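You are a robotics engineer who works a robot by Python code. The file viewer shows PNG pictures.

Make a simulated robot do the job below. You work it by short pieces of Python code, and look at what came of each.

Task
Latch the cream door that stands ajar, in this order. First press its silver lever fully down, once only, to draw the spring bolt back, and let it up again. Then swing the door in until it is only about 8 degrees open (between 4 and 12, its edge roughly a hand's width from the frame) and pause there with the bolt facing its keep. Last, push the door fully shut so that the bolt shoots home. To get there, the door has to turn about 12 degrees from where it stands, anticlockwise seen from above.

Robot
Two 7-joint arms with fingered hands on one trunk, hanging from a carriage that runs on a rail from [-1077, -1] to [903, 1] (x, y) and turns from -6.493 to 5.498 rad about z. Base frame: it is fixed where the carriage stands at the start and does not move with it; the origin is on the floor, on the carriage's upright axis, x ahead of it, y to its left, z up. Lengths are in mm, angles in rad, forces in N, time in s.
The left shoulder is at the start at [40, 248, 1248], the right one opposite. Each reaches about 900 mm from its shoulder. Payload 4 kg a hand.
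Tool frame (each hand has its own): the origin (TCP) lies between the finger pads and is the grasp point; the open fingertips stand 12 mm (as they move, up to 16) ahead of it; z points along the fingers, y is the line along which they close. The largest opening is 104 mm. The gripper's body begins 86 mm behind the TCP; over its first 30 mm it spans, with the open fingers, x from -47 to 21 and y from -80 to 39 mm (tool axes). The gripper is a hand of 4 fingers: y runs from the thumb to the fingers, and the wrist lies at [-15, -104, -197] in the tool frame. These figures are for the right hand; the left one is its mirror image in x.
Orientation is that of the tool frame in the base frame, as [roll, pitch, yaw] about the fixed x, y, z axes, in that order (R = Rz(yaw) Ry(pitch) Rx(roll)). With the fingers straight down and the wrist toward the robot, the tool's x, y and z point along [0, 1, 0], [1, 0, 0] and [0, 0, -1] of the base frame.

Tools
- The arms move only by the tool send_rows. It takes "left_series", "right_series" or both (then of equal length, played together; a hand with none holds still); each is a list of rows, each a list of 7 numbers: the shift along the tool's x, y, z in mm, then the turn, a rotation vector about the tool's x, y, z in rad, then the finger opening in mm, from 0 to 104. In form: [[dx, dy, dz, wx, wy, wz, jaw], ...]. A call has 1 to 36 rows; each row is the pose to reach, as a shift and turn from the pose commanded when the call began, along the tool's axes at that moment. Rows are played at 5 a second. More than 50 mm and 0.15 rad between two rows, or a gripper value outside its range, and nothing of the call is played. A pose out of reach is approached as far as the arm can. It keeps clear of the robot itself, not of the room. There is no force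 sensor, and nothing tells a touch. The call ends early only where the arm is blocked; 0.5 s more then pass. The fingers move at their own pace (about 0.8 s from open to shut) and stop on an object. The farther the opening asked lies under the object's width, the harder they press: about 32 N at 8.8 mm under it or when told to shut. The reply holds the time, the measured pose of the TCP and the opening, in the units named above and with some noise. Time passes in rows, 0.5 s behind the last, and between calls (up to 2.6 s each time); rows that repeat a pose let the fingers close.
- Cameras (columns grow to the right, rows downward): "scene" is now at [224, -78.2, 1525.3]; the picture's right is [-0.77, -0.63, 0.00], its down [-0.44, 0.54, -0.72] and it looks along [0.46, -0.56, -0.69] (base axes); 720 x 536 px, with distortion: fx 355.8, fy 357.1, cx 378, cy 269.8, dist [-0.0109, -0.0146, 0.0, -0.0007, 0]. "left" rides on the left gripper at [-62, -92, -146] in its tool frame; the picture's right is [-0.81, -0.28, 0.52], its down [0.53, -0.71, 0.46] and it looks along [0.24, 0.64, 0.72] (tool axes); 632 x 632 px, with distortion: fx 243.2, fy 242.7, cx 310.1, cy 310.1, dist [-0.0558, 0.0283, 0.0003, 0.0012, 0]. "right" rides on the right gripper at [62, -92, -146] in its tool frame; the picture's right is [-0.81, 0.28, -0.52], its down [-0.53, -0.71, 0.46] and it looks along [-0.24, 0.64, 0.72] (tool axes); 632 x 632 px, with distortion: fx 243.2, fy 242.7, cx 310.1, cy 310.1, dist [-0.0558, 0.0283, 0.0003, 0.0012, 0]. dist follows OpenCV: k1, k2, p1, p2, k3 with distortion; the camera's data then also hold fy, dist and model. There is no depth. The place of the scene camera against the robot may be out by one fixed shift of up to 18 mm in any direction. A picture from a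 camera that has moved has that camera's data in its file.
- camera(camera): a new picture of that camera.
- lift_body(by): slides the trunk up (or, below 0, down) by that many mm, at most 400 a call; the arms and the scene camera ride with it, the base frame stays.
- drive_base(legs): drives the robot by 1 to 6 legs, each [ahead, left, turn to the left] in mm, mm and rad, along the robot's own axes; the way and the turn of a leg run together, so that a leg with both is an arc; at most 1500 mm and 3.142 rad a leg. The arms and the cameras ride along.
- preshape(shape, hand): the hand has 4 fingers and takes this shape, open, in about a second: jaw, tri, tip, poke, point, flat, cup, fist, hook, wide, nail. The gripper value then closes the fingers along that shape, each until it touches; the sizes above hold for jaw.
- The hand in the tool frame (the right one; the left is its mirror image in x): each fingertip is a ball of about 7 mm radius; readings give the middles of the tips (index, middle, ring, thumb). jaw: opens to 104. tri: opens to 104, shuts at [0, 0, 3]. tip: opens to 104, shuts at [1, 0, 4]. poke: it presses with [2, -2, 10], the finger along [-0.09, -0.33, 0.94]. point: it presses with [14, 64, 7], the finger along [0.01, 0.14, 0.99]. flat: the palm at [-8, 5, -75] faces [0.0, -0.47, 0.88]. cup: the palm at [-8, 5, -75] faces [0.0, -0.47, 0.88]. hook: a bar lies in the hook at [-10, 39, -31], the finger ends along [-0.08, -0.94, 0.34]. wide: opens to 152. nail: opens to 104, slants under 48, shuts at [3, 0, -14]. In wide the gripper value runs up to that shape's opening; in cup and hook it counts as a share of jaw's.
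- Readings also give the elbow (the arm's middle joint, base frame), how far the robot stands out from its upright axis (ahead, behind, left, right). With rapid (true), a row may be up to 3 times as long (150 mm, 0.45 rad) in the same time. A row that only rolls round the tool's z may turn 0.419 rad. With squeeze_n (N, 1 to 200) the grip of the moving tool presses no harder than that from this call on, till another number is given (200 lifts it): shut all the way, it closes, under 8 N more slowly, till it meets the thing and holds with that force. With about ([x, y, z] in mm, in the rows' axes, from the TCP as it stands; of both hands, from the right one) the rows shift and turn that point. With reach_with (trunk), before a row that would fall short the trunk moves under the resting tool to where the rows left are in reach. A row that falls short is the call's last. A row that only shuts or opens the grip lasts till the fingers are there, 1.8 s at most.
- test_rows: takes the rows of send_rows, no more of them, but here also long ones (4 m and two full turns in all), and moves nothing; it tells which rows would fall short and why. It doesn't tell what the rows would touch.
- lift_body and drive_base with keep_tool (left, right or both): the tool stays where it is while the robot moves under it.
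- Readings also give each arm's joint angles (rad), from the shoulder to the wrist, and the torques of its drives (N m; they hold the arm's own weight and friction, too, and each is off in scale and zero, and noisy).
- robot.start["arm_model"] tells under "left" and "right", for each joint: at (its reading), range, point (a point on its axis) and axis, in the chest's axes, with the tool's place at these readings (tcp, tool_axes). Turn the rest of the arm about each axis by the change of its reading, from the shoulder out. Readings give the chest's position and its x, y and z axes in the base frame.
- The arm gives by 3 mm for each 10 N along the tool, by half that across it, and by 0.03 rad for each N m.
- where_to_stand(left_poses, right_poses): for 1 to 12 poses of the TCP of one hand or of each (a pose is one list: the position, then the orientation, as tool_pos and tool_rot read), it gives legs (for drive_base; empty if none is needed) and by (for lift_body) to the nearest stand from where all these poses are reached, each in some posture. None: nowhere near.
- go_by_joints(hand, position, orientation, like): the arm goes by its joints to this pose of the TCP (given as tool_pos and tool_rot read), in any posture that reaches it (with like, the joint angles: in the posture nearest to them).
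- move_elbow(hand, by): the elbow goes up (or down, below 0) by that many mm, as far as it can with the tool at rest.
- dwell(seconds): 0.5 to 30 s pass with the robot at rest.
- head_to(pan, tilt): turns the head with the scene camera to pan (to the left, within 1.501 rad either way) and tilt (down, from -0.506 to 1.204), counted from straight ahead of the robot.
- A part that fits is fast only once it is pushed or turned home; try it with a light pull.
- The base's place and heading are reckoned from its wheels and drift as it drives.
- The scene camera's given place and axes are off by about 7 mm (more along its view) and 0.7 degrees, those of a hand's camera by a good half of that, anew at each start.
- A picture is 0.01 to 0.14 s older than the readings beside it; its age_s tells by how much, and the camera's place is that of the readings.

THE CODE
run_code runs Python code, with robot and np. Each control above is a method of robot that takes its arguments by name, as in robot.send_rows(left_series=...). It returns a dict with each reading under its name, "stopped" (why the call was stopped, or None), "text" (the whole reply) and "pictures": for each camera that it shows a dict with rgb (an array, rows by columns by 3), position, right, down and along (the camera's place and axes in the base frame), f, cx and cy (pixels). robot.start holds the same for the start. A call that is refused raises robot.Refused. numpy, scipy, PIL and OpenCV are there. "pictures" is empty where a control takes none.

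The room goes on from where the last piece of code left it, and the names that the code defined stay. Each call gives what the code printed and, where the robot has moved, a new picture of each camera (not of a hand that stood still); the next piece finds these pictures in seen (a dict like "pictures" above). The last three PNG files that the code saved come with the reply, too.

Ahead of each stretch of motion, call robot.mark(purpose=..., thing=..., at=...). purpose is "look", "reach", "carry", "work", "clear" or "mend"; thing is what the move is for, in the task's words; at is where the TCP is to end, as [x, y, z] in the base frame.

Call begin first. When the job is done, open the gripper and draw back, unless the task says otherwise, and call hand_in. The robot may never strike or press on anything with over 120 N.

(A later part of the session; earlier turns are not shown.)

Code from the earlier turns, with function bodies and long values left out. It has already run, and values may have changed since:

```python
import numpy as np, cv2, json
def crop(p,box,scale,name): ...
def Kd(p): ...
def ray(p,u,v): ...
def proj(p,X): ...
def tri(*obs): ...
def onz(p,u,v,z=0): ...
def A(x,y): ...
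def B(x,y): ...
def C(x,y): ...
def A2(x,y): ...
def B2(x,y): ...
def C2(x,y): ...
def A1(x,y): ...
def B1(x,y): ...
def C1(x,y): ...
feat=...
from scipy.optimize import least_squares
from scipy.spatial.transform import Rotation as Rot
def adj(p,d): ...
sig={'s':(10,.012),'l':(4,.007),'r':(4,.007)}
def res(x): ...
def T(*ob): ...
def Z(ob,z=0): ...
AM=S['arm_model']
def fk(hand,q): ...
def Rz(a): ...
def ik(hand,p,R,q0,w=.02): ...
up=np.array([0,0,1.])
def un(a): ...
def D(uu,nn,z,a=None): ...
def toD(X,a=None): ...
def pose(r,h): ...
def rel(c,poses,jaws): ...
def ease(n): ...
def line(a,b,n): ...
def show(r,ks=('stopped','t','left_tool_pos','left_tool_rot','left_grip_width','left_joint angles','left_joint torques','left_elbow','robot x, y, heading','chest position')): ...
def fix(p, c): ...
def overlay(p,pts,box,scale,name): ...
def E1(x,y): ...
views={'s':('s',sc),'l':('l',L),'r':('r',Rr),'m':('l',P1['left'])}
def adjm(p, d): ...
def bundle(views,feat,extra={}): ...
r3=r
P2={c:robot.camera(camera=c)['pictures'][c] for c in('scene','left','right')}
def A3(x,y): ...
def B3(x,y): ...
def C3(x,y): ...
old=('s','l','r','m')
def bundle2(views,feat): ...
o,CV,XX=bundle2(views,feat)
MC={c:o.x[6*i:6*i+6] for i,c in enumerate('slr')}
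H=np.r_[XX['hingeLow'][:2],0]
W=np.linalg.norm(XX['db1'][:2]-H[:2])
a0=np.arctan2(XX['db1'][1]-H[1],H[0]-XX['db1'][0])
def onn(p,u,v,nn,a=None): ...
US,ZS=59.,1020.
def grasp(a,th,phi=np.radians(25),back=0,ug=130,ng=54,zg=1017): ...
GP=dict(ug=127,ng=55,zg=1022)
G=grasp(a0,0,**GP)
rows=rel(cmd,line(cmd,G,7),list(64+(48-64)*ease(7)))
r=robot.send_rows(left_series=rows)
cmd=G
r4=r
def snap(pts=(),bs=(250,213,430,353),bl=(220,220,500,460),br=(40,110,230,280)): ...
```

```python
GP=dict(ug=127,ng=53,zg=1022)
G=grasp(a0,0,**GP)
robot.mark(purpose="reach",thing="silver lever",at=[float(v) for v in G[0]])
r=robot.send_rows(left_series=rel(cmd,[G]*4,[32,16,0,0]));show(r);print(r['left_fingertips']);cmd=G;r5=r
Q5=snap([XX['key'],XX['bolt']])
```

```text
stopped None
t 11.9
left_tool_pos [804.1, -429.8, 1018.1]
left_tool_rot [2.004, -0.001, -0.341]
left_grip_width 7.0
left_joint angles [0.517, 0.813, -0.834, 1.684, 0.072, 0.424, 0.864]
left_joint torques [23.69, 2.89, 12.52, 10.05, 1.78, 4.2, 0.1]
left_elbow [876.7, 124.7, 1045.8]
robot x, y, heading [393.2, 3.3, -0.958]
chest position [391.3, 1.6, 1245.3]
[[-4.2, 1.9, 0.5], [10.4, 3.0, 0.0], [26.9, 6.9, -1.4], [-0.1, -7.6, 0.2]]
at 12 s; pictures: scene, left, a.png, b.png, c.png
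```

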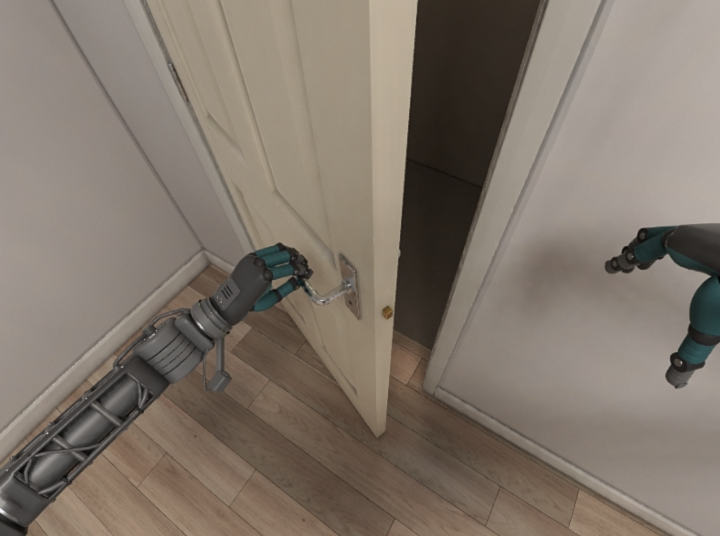

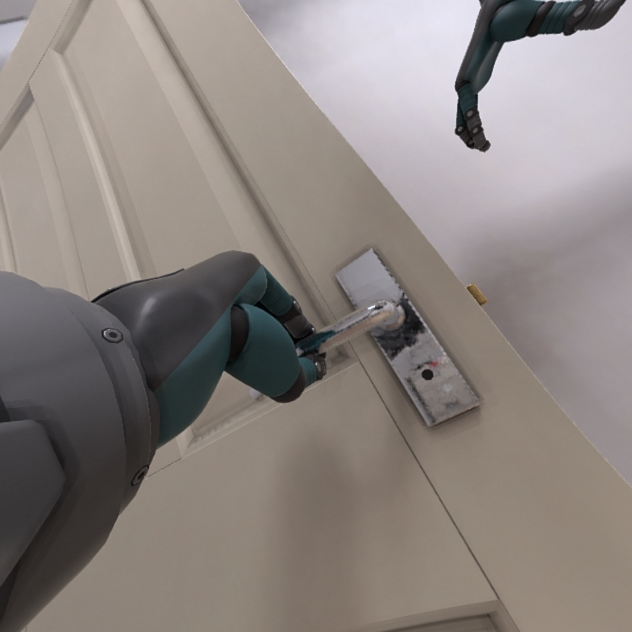

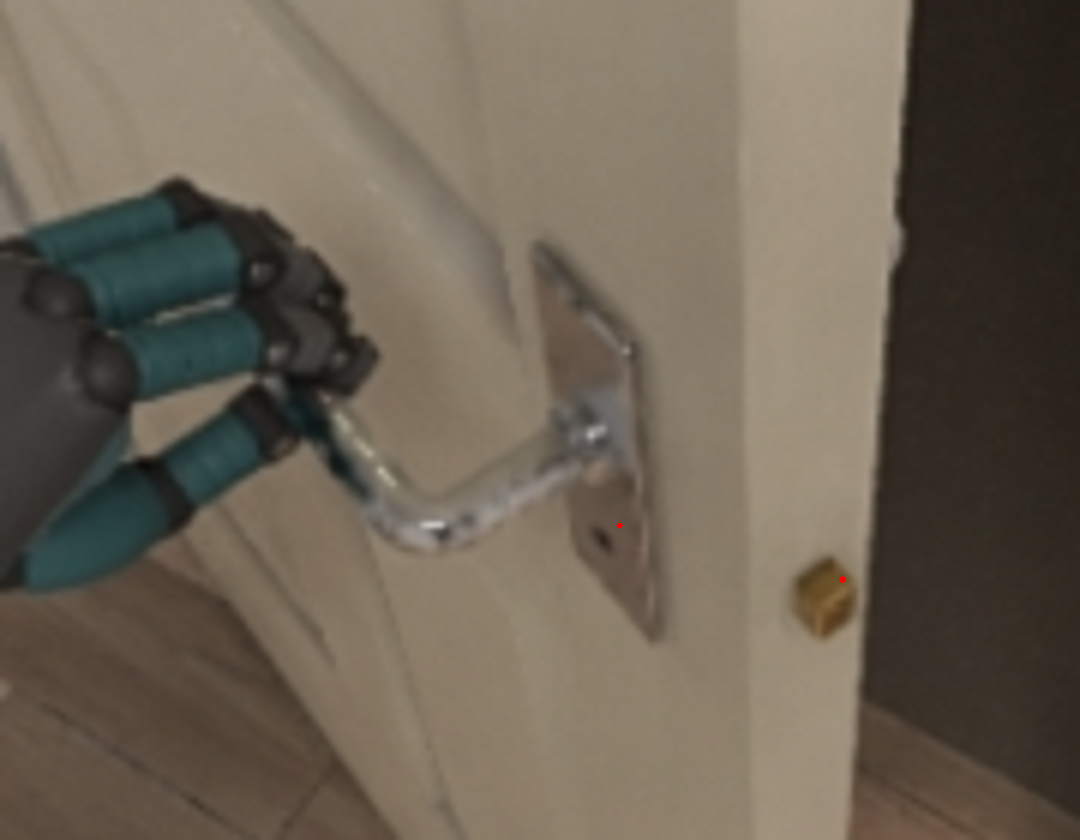

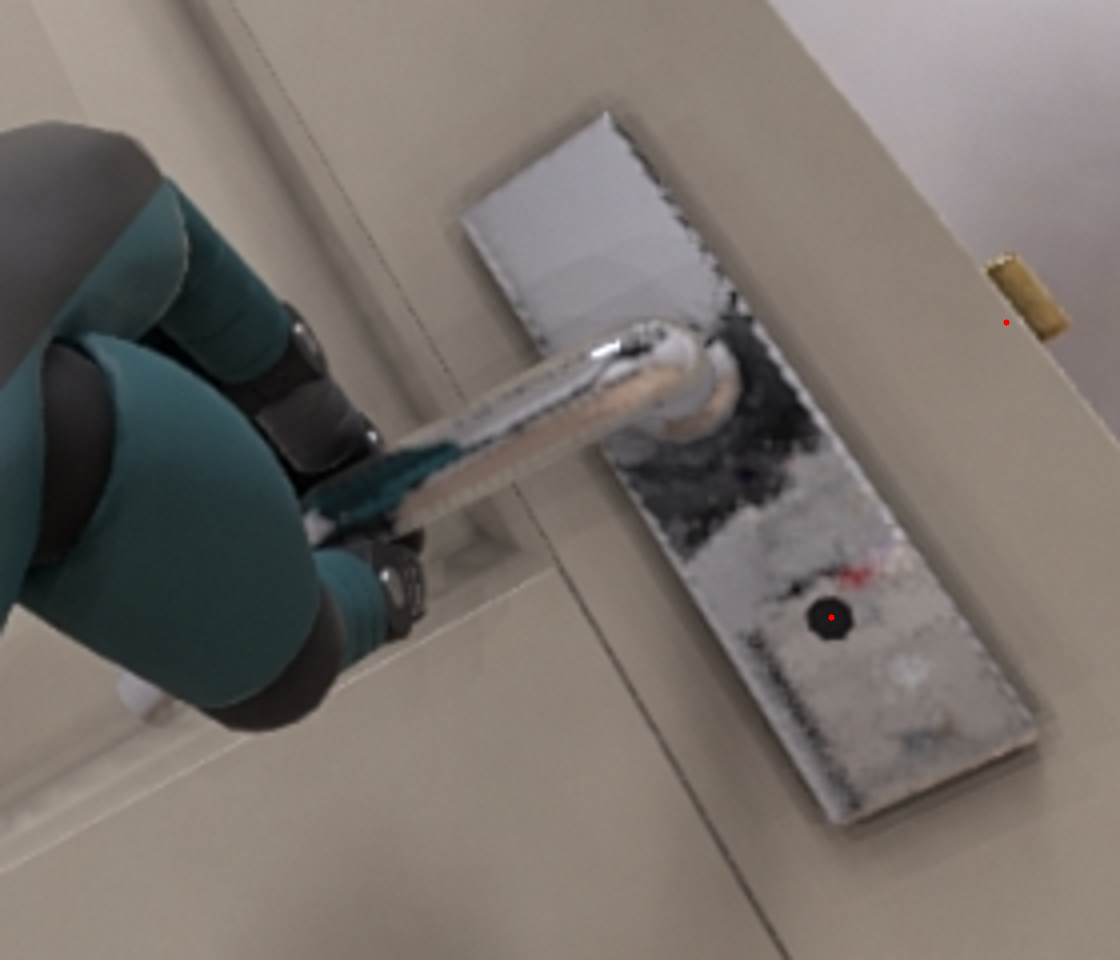

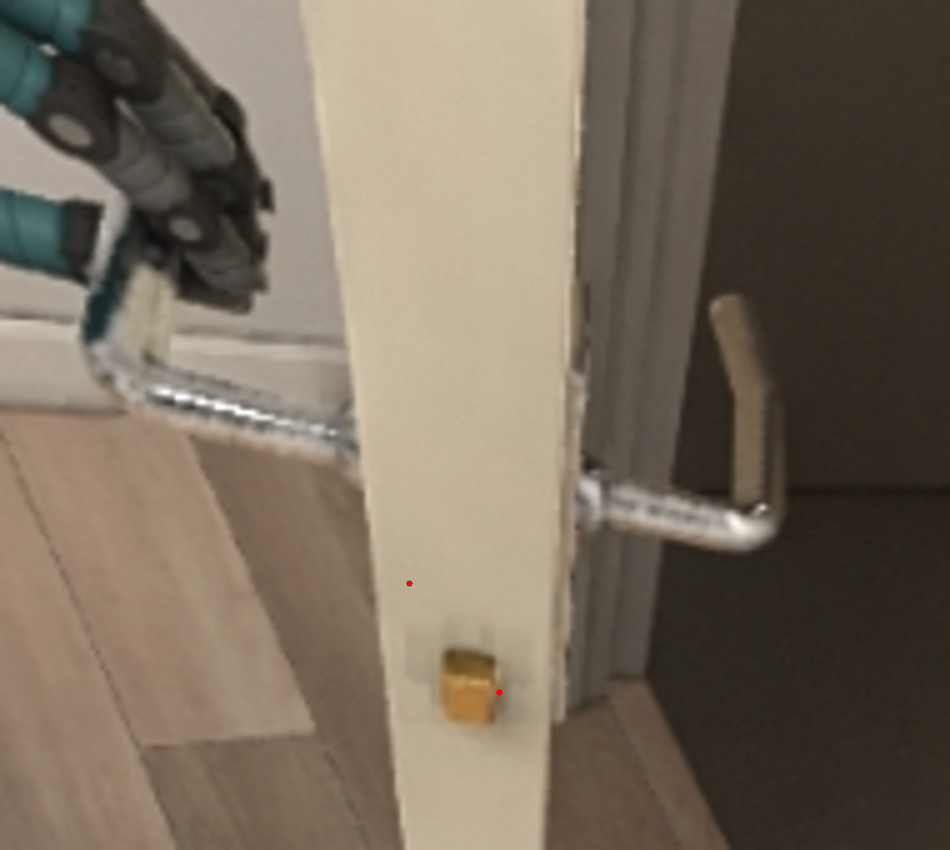

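```python
def wrench(r,base):
    q=np.array(r['left_joint angles']);m=AM['left'];R=np.eye(3);t=np.zeros(3);J=[]
    tcp=fk('left',q)[0]
    for i in range(7):
        a=np.array(m['axis'][i]);p=np.array(m['point'][i]);aw=R@a;pw=R@p+t
        J.append(np.r_[np.cross(aw,(tcp-pw)/1000),aw])
        Ri=Rot.from_rotvec(a*(q[i]-m['at'][i])).as_matrix();t=R@(p-Ri@p)+t;R=R@Ri
    J=np.array(J);dt=np.array(r['left_joint torques'])-base
    wgt=np.array([1,1,1,1,4,4,6.])[:,None]
    w=np.linalg.lstsq(np.r_[J*wgt,np.c_[np.zeros((3,3)),np.eye(3)*.5]],np.r_[dt*wgt[:,0],0,0,0],rcond=None)[0]
    C=np.array(r['chest axes']).T
    return (C@w[:3]).round(1),(C@w[3:]).round(2)
base=np.array(r4['left_joint torques'])
print('hand on lever',wrench(r5,base))
def dev(r,c):
    p,R=pose(r,'left');return (p-c[0]).round(1),Rot.from_matrix(R@c[1].T).as_rotvec().round(3)
def levpts(a,ths):
    out=[]
    for t in ths:
        du,dz=123,-5
        out.append(D(US+du*np.cos(t)+dz*np.sin(t),-93,ZS-du*np.sin(t)+dz*np.cos(t),a))
    return out
ths=.52*ease(7)
ps=[grasp(a0,t,**GP) for t in ths]
robot.mark(purpose="work",thing="press the silver lever fully down",at=[float(v) for v in ps[-1][0]])
r=robot.send_rows(left_series=rel(cmd,ps,0));show(r);print(r['left_fingertips']);cmd=ps[-1];r6=r
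print(dev(r,cmd),wrench(r,base))
Q6=snap(levpts(a0+.009,np.radians(np.arange(0,61,10))))
```

```text
hand on lever (array([ 2. , -0.8, 14.9]), array([-0.67,  0.04, -1.31]))
stopped None
t 13.8
left_tool_pos [796.5, -430.1, 990.7]
left_tool_rot [2.006, 0.519, -0.344]
left_grip_width 0.1
left_joint angles [0.475, 0.789, -0.864, 1.658, 0.281, 0.372, 1.124]
left_joint torques [12.72, 5.21, 4.79, 3.58, 0.1, 0.23, -0.15]
left_elbow [866.2, 128.1, 1038.3]
robot x, y, heading [393.3, 3.3, -0.958]
chest position [391.9, 0.2, 1246.7]
[[-5.8, 4.2, 2.8], [11.2, 1.0, 1.2], [26.7, 4.6, -1.3], [1.4, 0.0, -0.8]]
(array([-2.5, -1.1,  2.8]), array([-0.001, -0.001, -0.002])) (array([ 0.5, -2.1, -2.7]), array([ 0.43, -0.13, -0.47]))
at 14 s; pictures: scene, left, a.png, b.png, c.png
```

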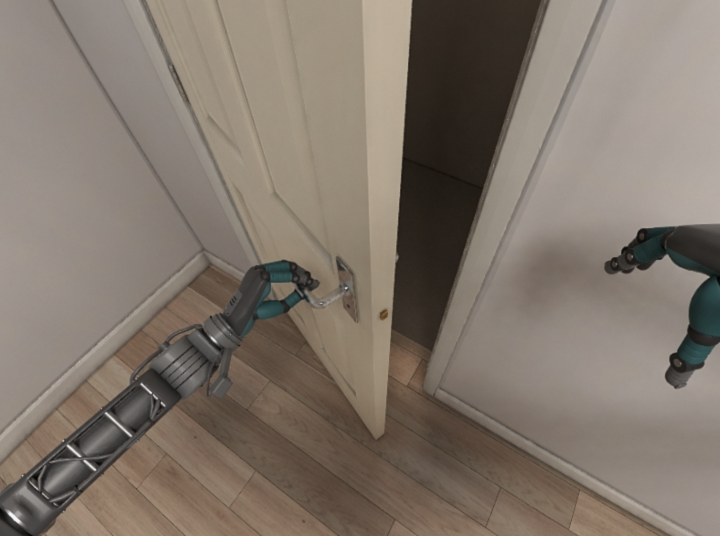

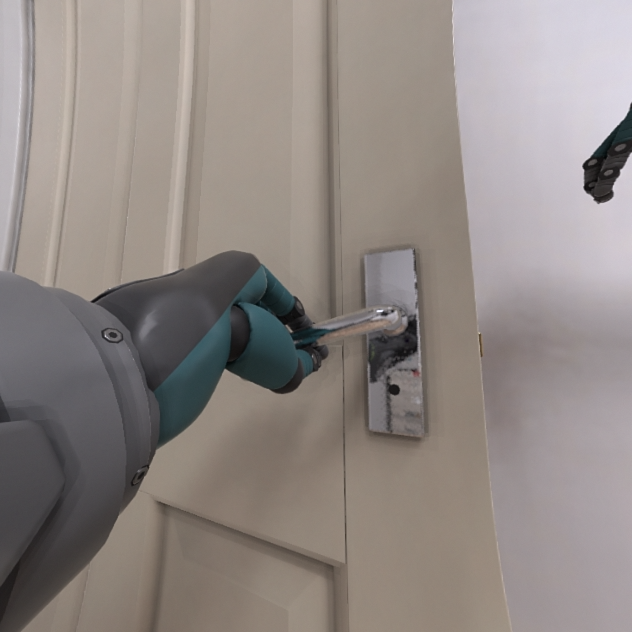

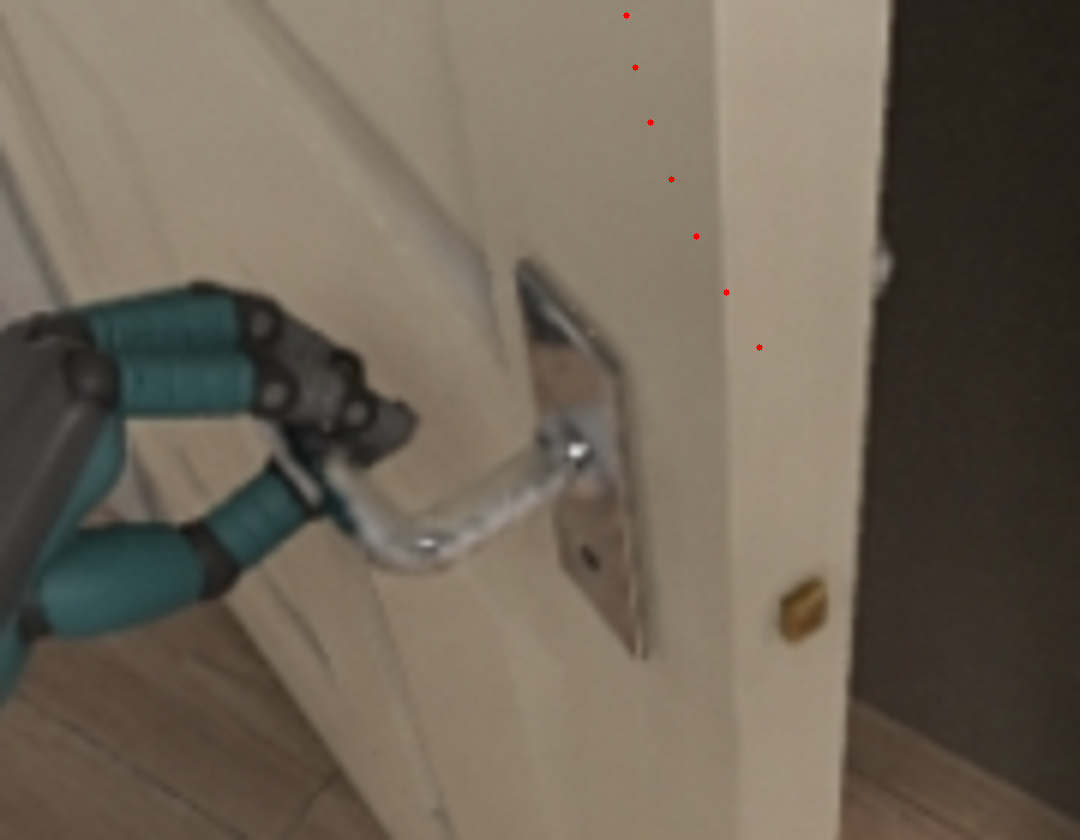

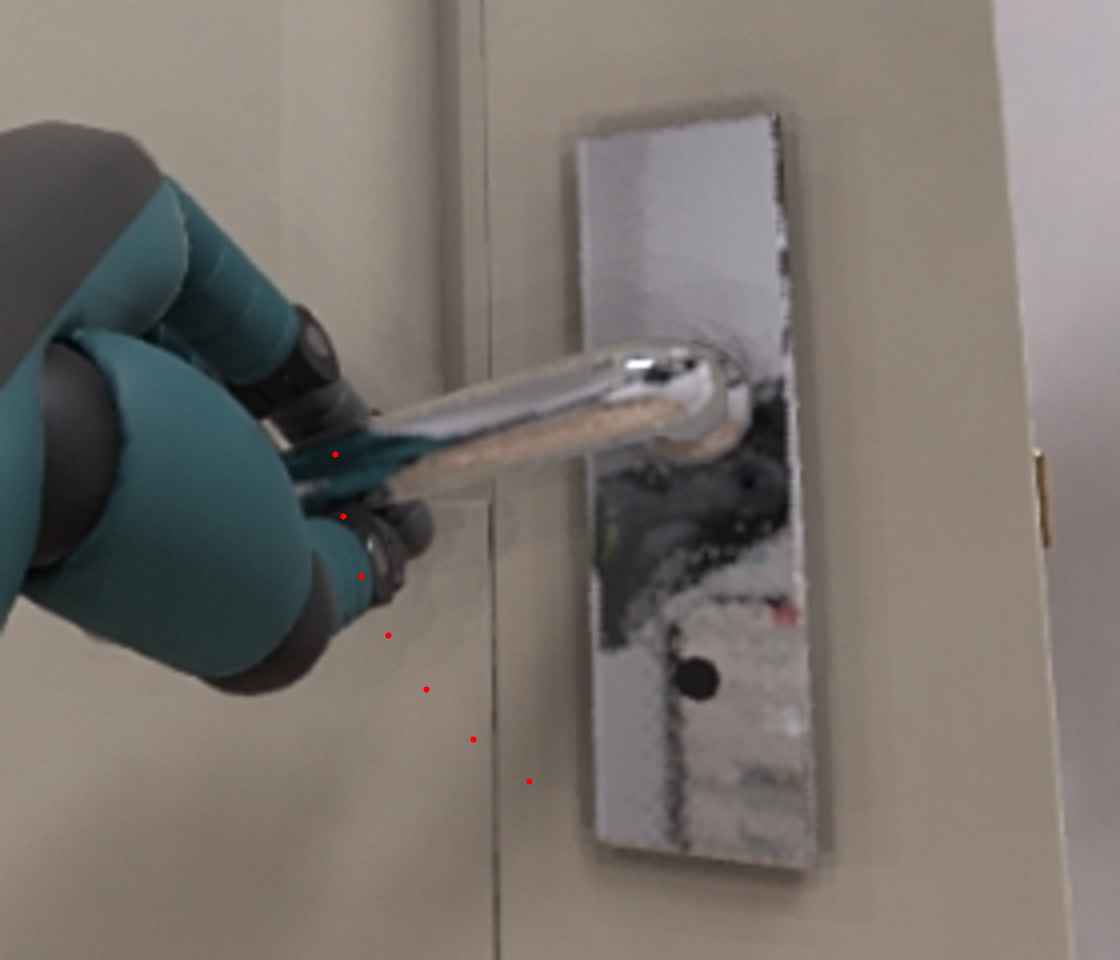

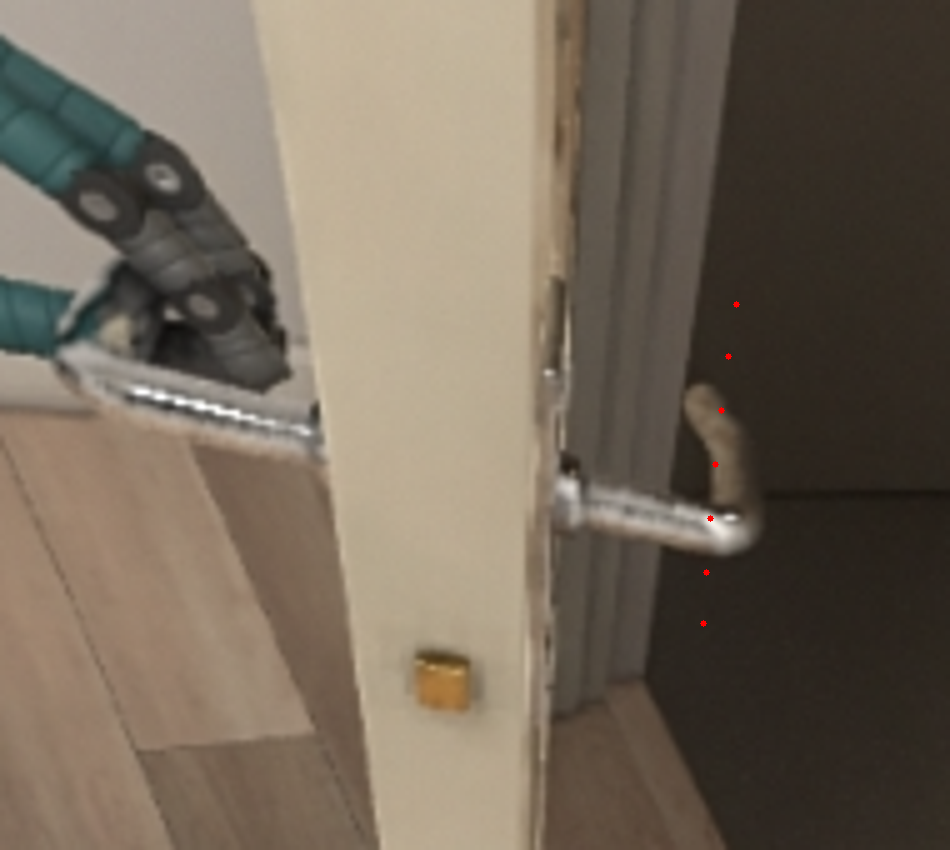

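```python
def press(t0,t1,n):
    global cmd
    ps=[grasp(a0,t0+(t1-t0)*s,**GP) for s in ease(n)]
    robot.mark(purpose="work",thing="press the silver lever fully down",at=[float(v) for v in ps[-1][0]])
    r=robot.send_rows(left_series=rel(cmd,ps,0));show(r);print(r['left_fingertips']);cmd=ps[-1]
    print(dev(r,cmd),wrench(r,base));return r
r7=press(.52,.76,3)
Q7=snap(levpts(a0+.016,np.radians(np.arange(0,61,10))))
```

```text
stopped None
t 15.0
left_tool_pos [790.1, -425.4, 980.1]
left_tool_rot [2.001, 0.76, -0.351]
left_grip_width 0.1
left_joint angles [0.443, 0.778, -0.869, 1.663, 0.379, 0.339, 1.236]
left_joint torques [10.89, 5.65, 4.7, 2.29, 0.12, -0.15, -0.22]
left_elbow [863.9, 126.0, 1030.6]
robot x, y, heading [393.3, 3.3, -0.958]
chest position [391.9, 0.2, 1246.7]
[[-7.7, 4.4, 4.5], [11.2, -0.3, 0.7], [26.1, 4.2, -0.2], [1.3, 1.2, -0.4]]
(array([-0.1,  0.5,  5.5]), array([-0.004,  0.002, -0.005])) (array([ 1. , -1.1, -5.6]), array([-0.02,  0.07, -0.16]))
at 15 s; pictures: scene, left, a.png, b.png, c.png
```

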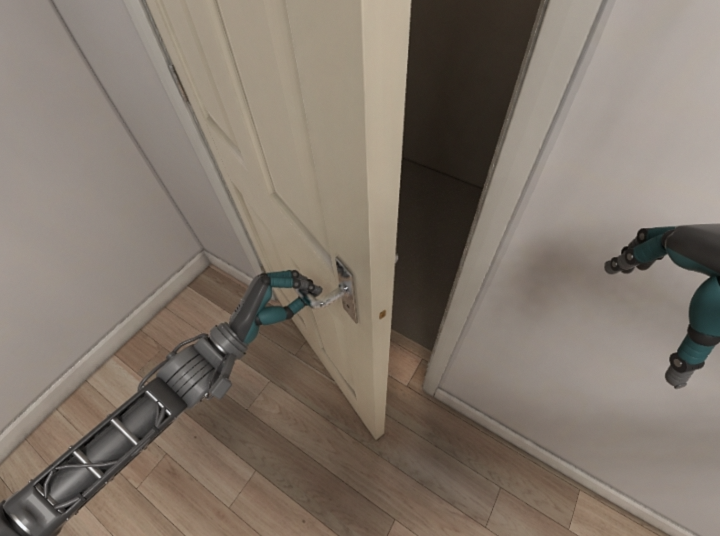

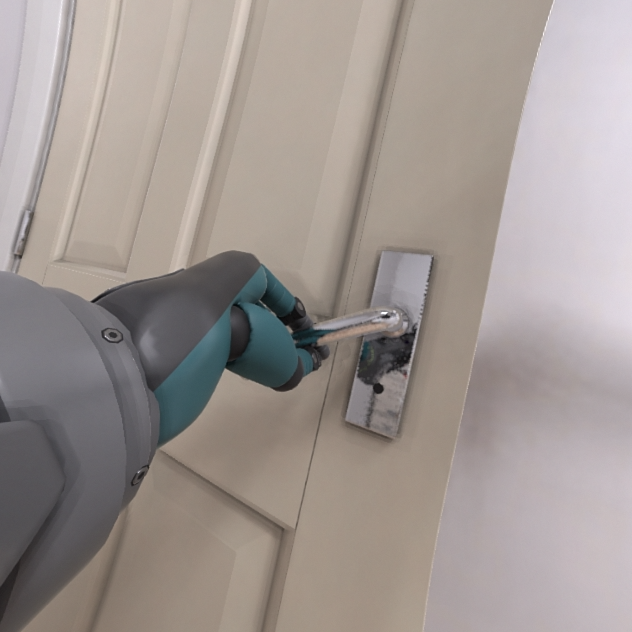

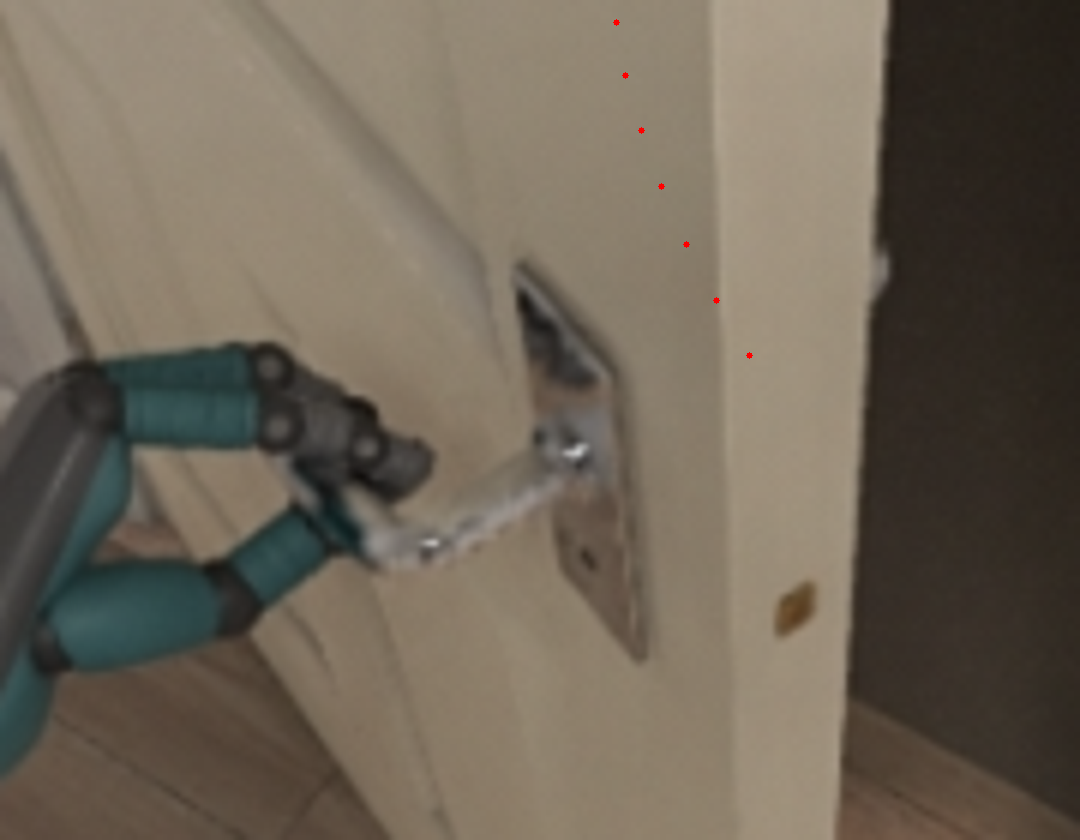

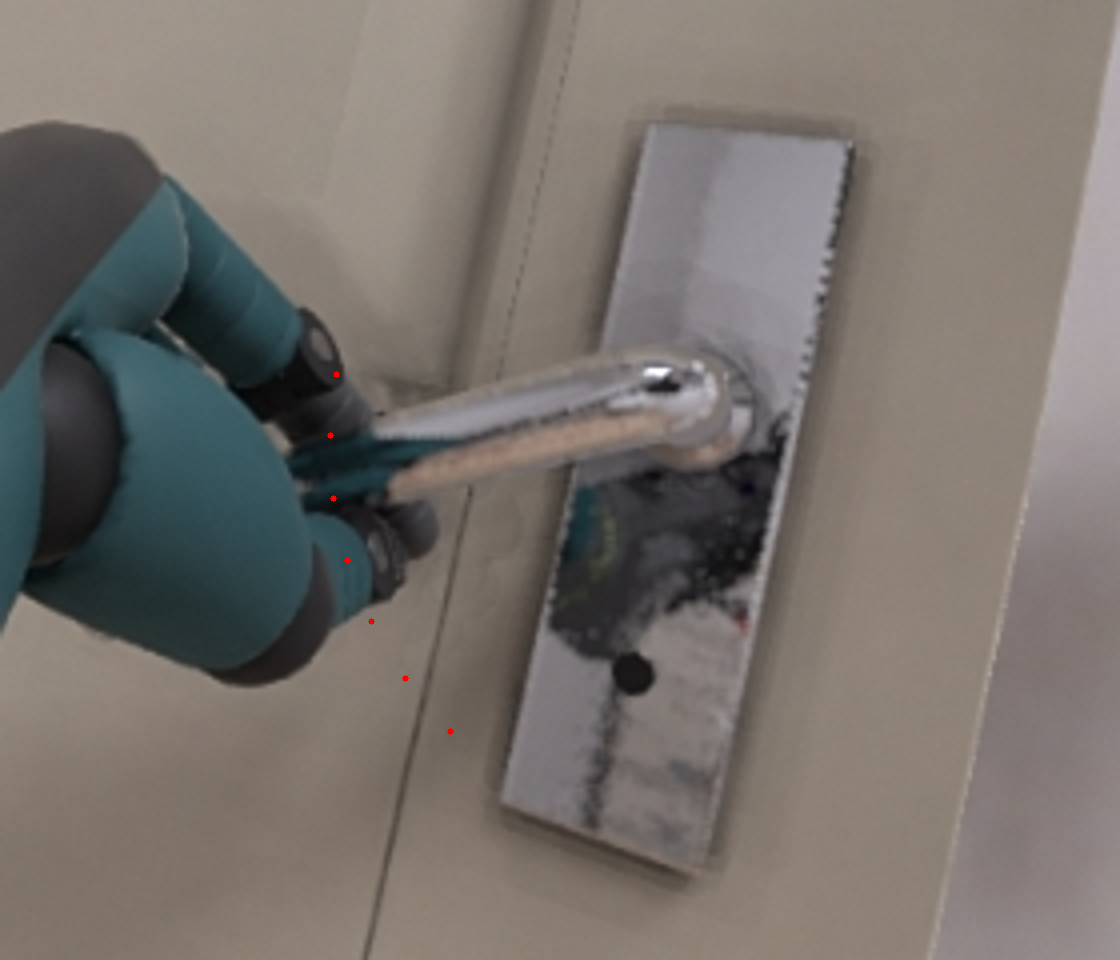

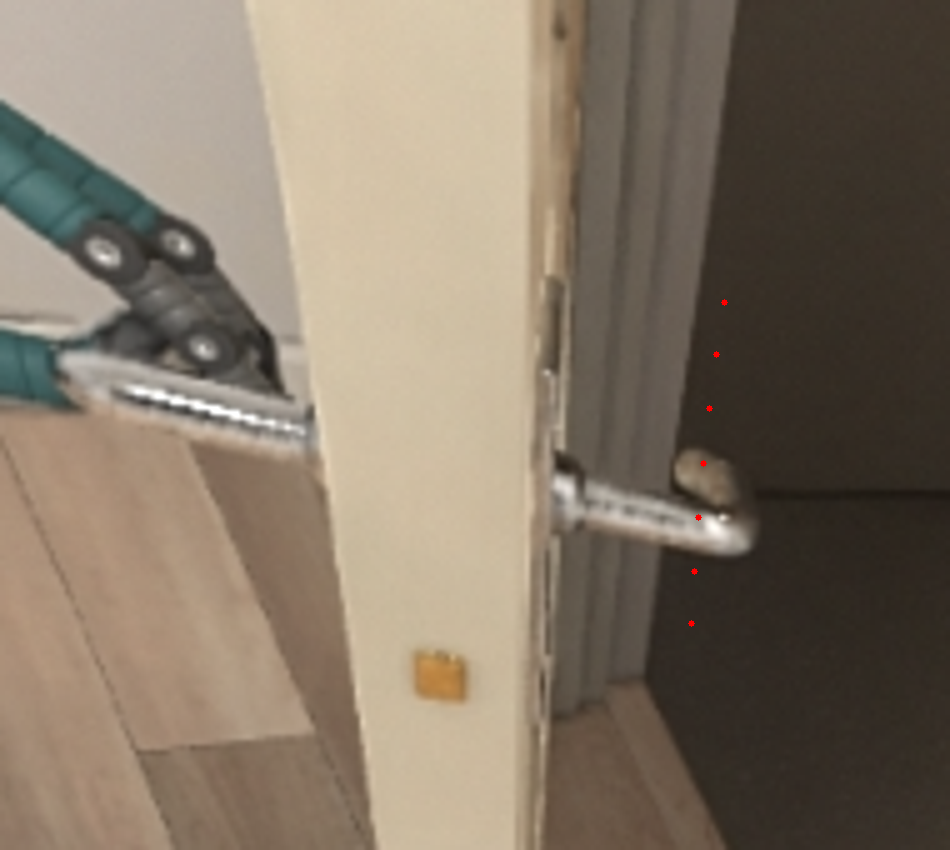

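```python
r8=press(.76,.90,2)
Q8=snap(levpts(a0+.016,np.radians(np.arange(0,61,10))))
```

```text
stopped None
t 15.8
left_tool_pos [783.9, -423.8, 972.6]
left_tool_rot [1.997, 0.899, -0.353]
left_grip_width 0.1
left_joint angles [0.421, 0.771, -0.871, 1.672, 0.436, 0.314, 1.293]
left_joint torques [9.83, 5.23, 3.73, 2.76, -0.03, -0.16, -0.17]
left_elbow [858.6, 131.3, 1028.9]
robot x, y, heading [393.3, 3.3, -0.958]
chest position [392.1, 0.0, 1246.7]
[[-7.7, 4.4, 4.5], [11.2, -0.3, 0.7], [27.9, 4.9, -0.1], [1.3, 1.2, -0.4]]
(array([ 0.1, -0.2,  4.6]), array([-0.006,  0.001, -0.003])) (array([-0.7,  0.2, -6.3]), array([ 0.06,  0.09, -0.27]))
at 16 s; pictures: scene, left, a.png, b.png, c.png
```

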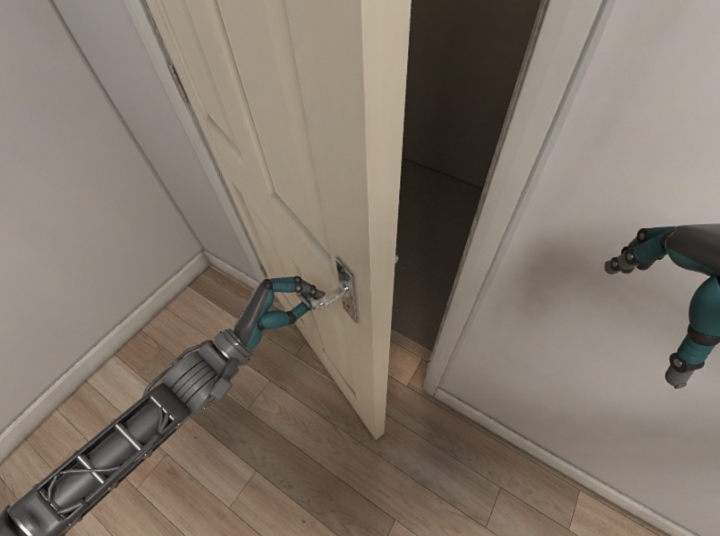

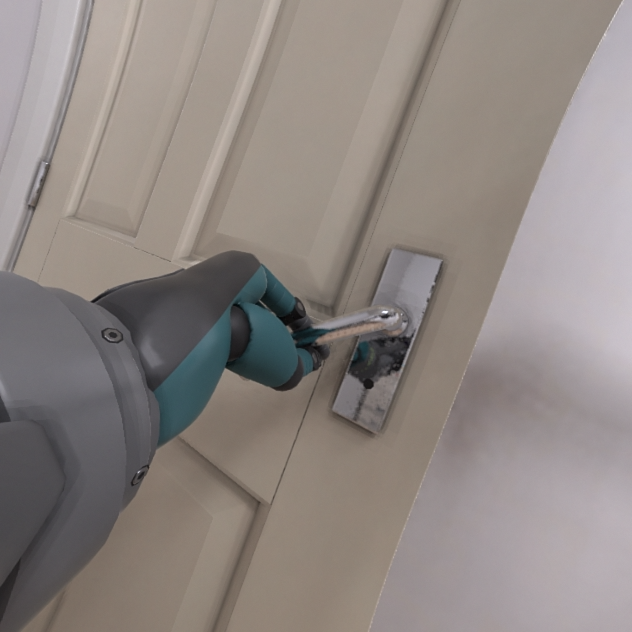

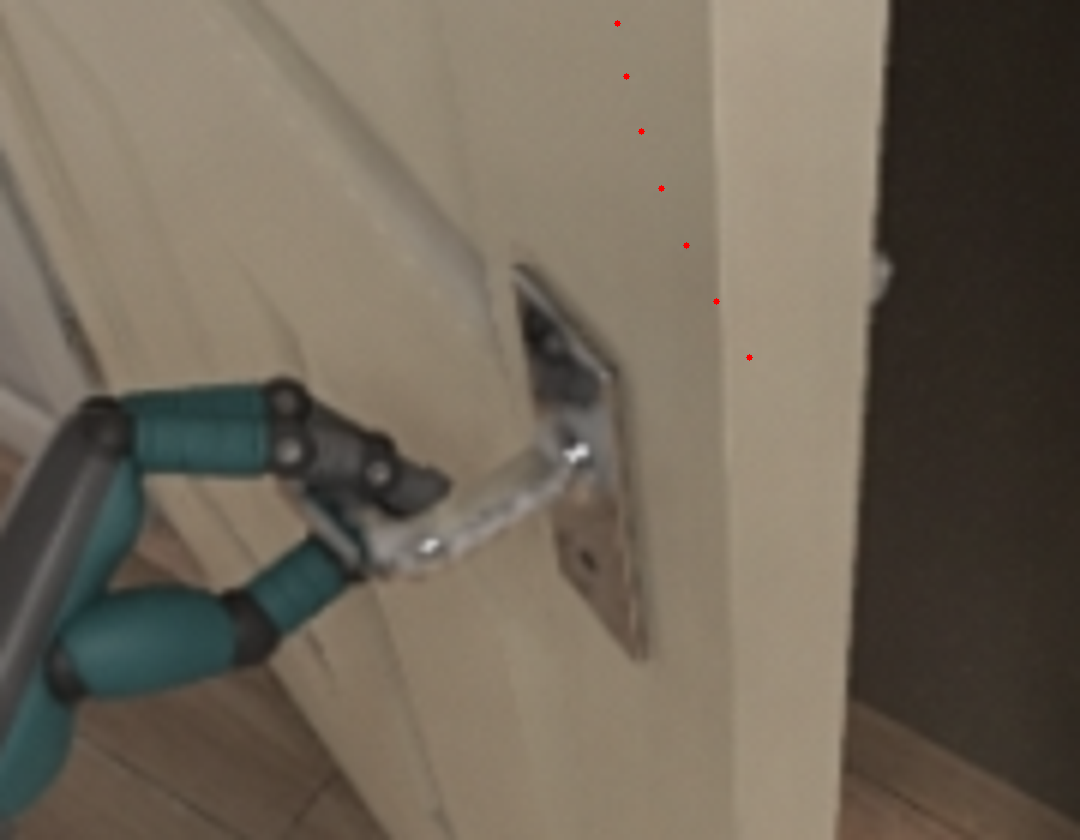

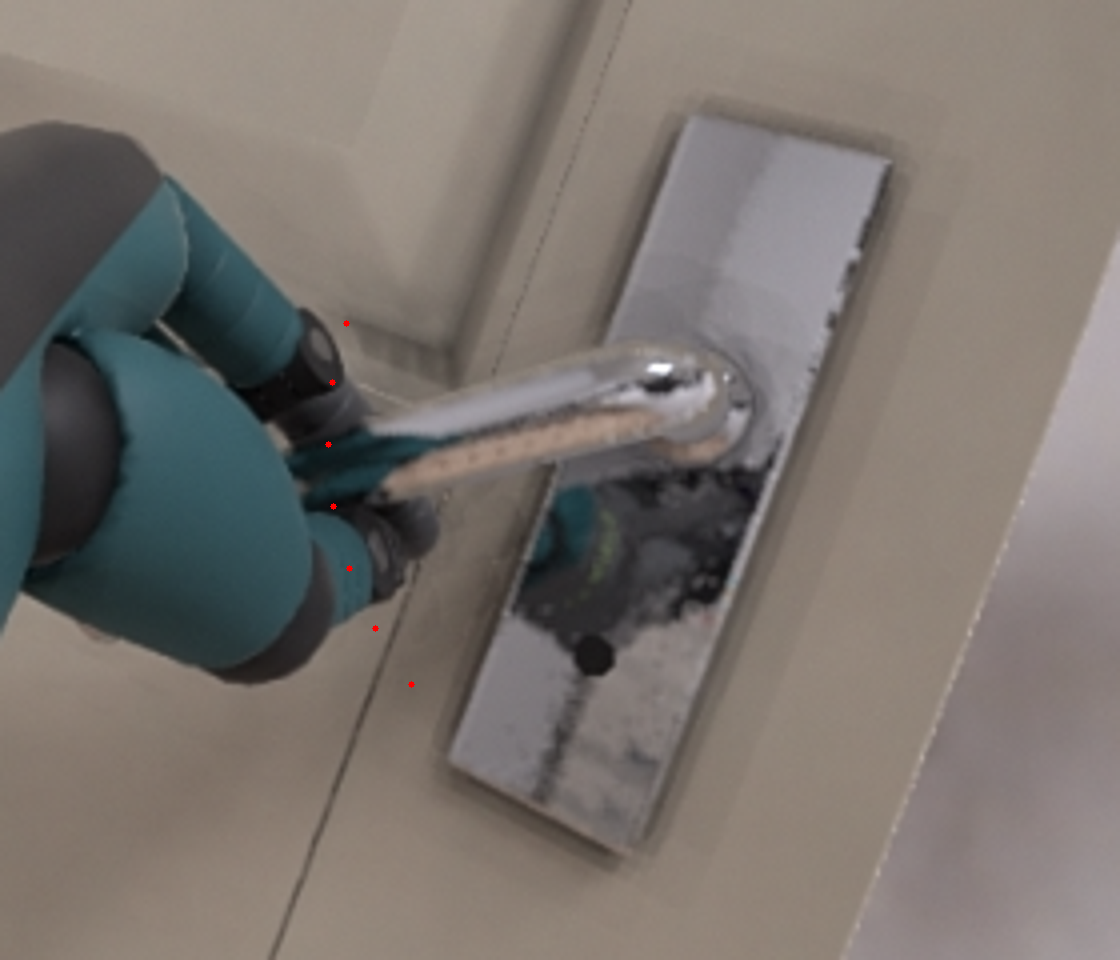

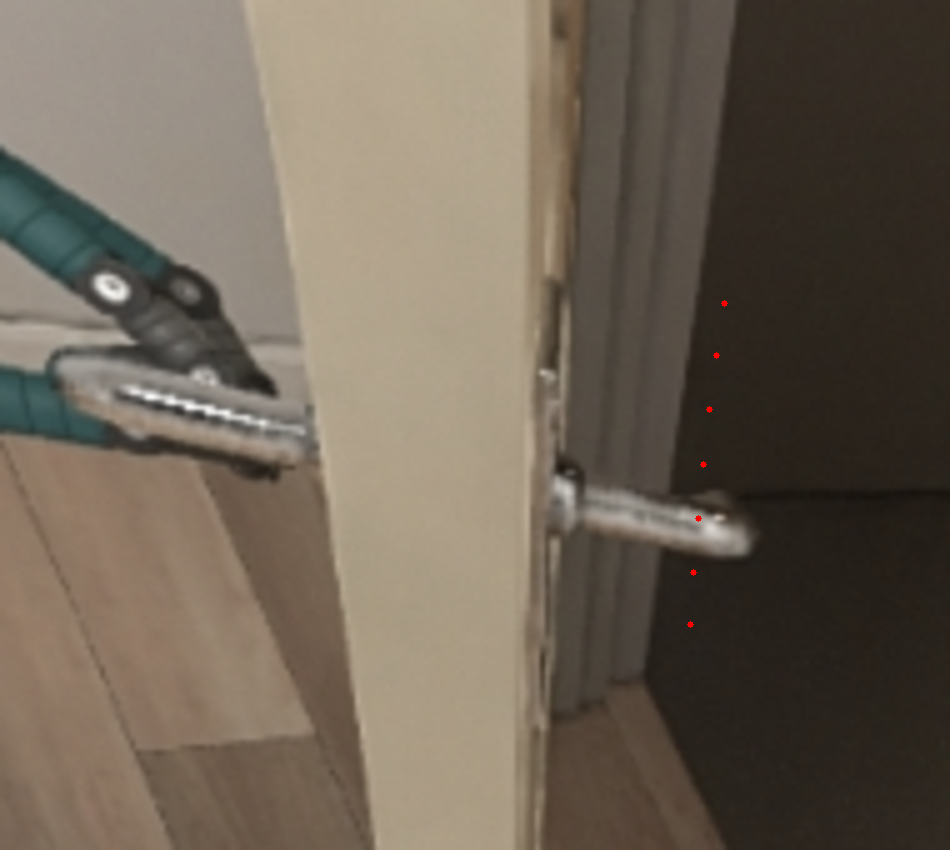

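```python
r9=press(.90,1.05,2)
Q9=snap(levpts(a0+.016,np.radians(np.arange(0,61,10))))
```

```text
stopped None
t 16.8
left_tool_pos [777.8, -420.6, 964.7]
left_tool_rot [2.003, 1.047, -0.345]
left_grip_width 0.1
left_joint angles [0.4, 0.764, -0.873, 1.684, 0.499, 0.281, 1.356]
left_joint torques [10.79, 3.09, 4.29, 5.12, -0.06, 1.09, -0.09]
left_elbow [854.7, 133.3, 1024.5]
robot x, y, heading [393.3, 3.3, -0.958]
chest position [392.2, 0.2, 1246.6]
[[-6.8, 3.3, 4.2], [11.2, -0.3, 0.7], [27.2, 3.1, -0.9], [0.4, 2.3, -0.7]]
(array([1.8, 0.3, 2.7]), array([-0.003, -0.002,  0.   ])) (array([-3.6,  0.3, -4.1]), array([-0.63,  0.18, -0.36]))
at 17 s; pictures: scene, left, a.png, b.png, c.png
```

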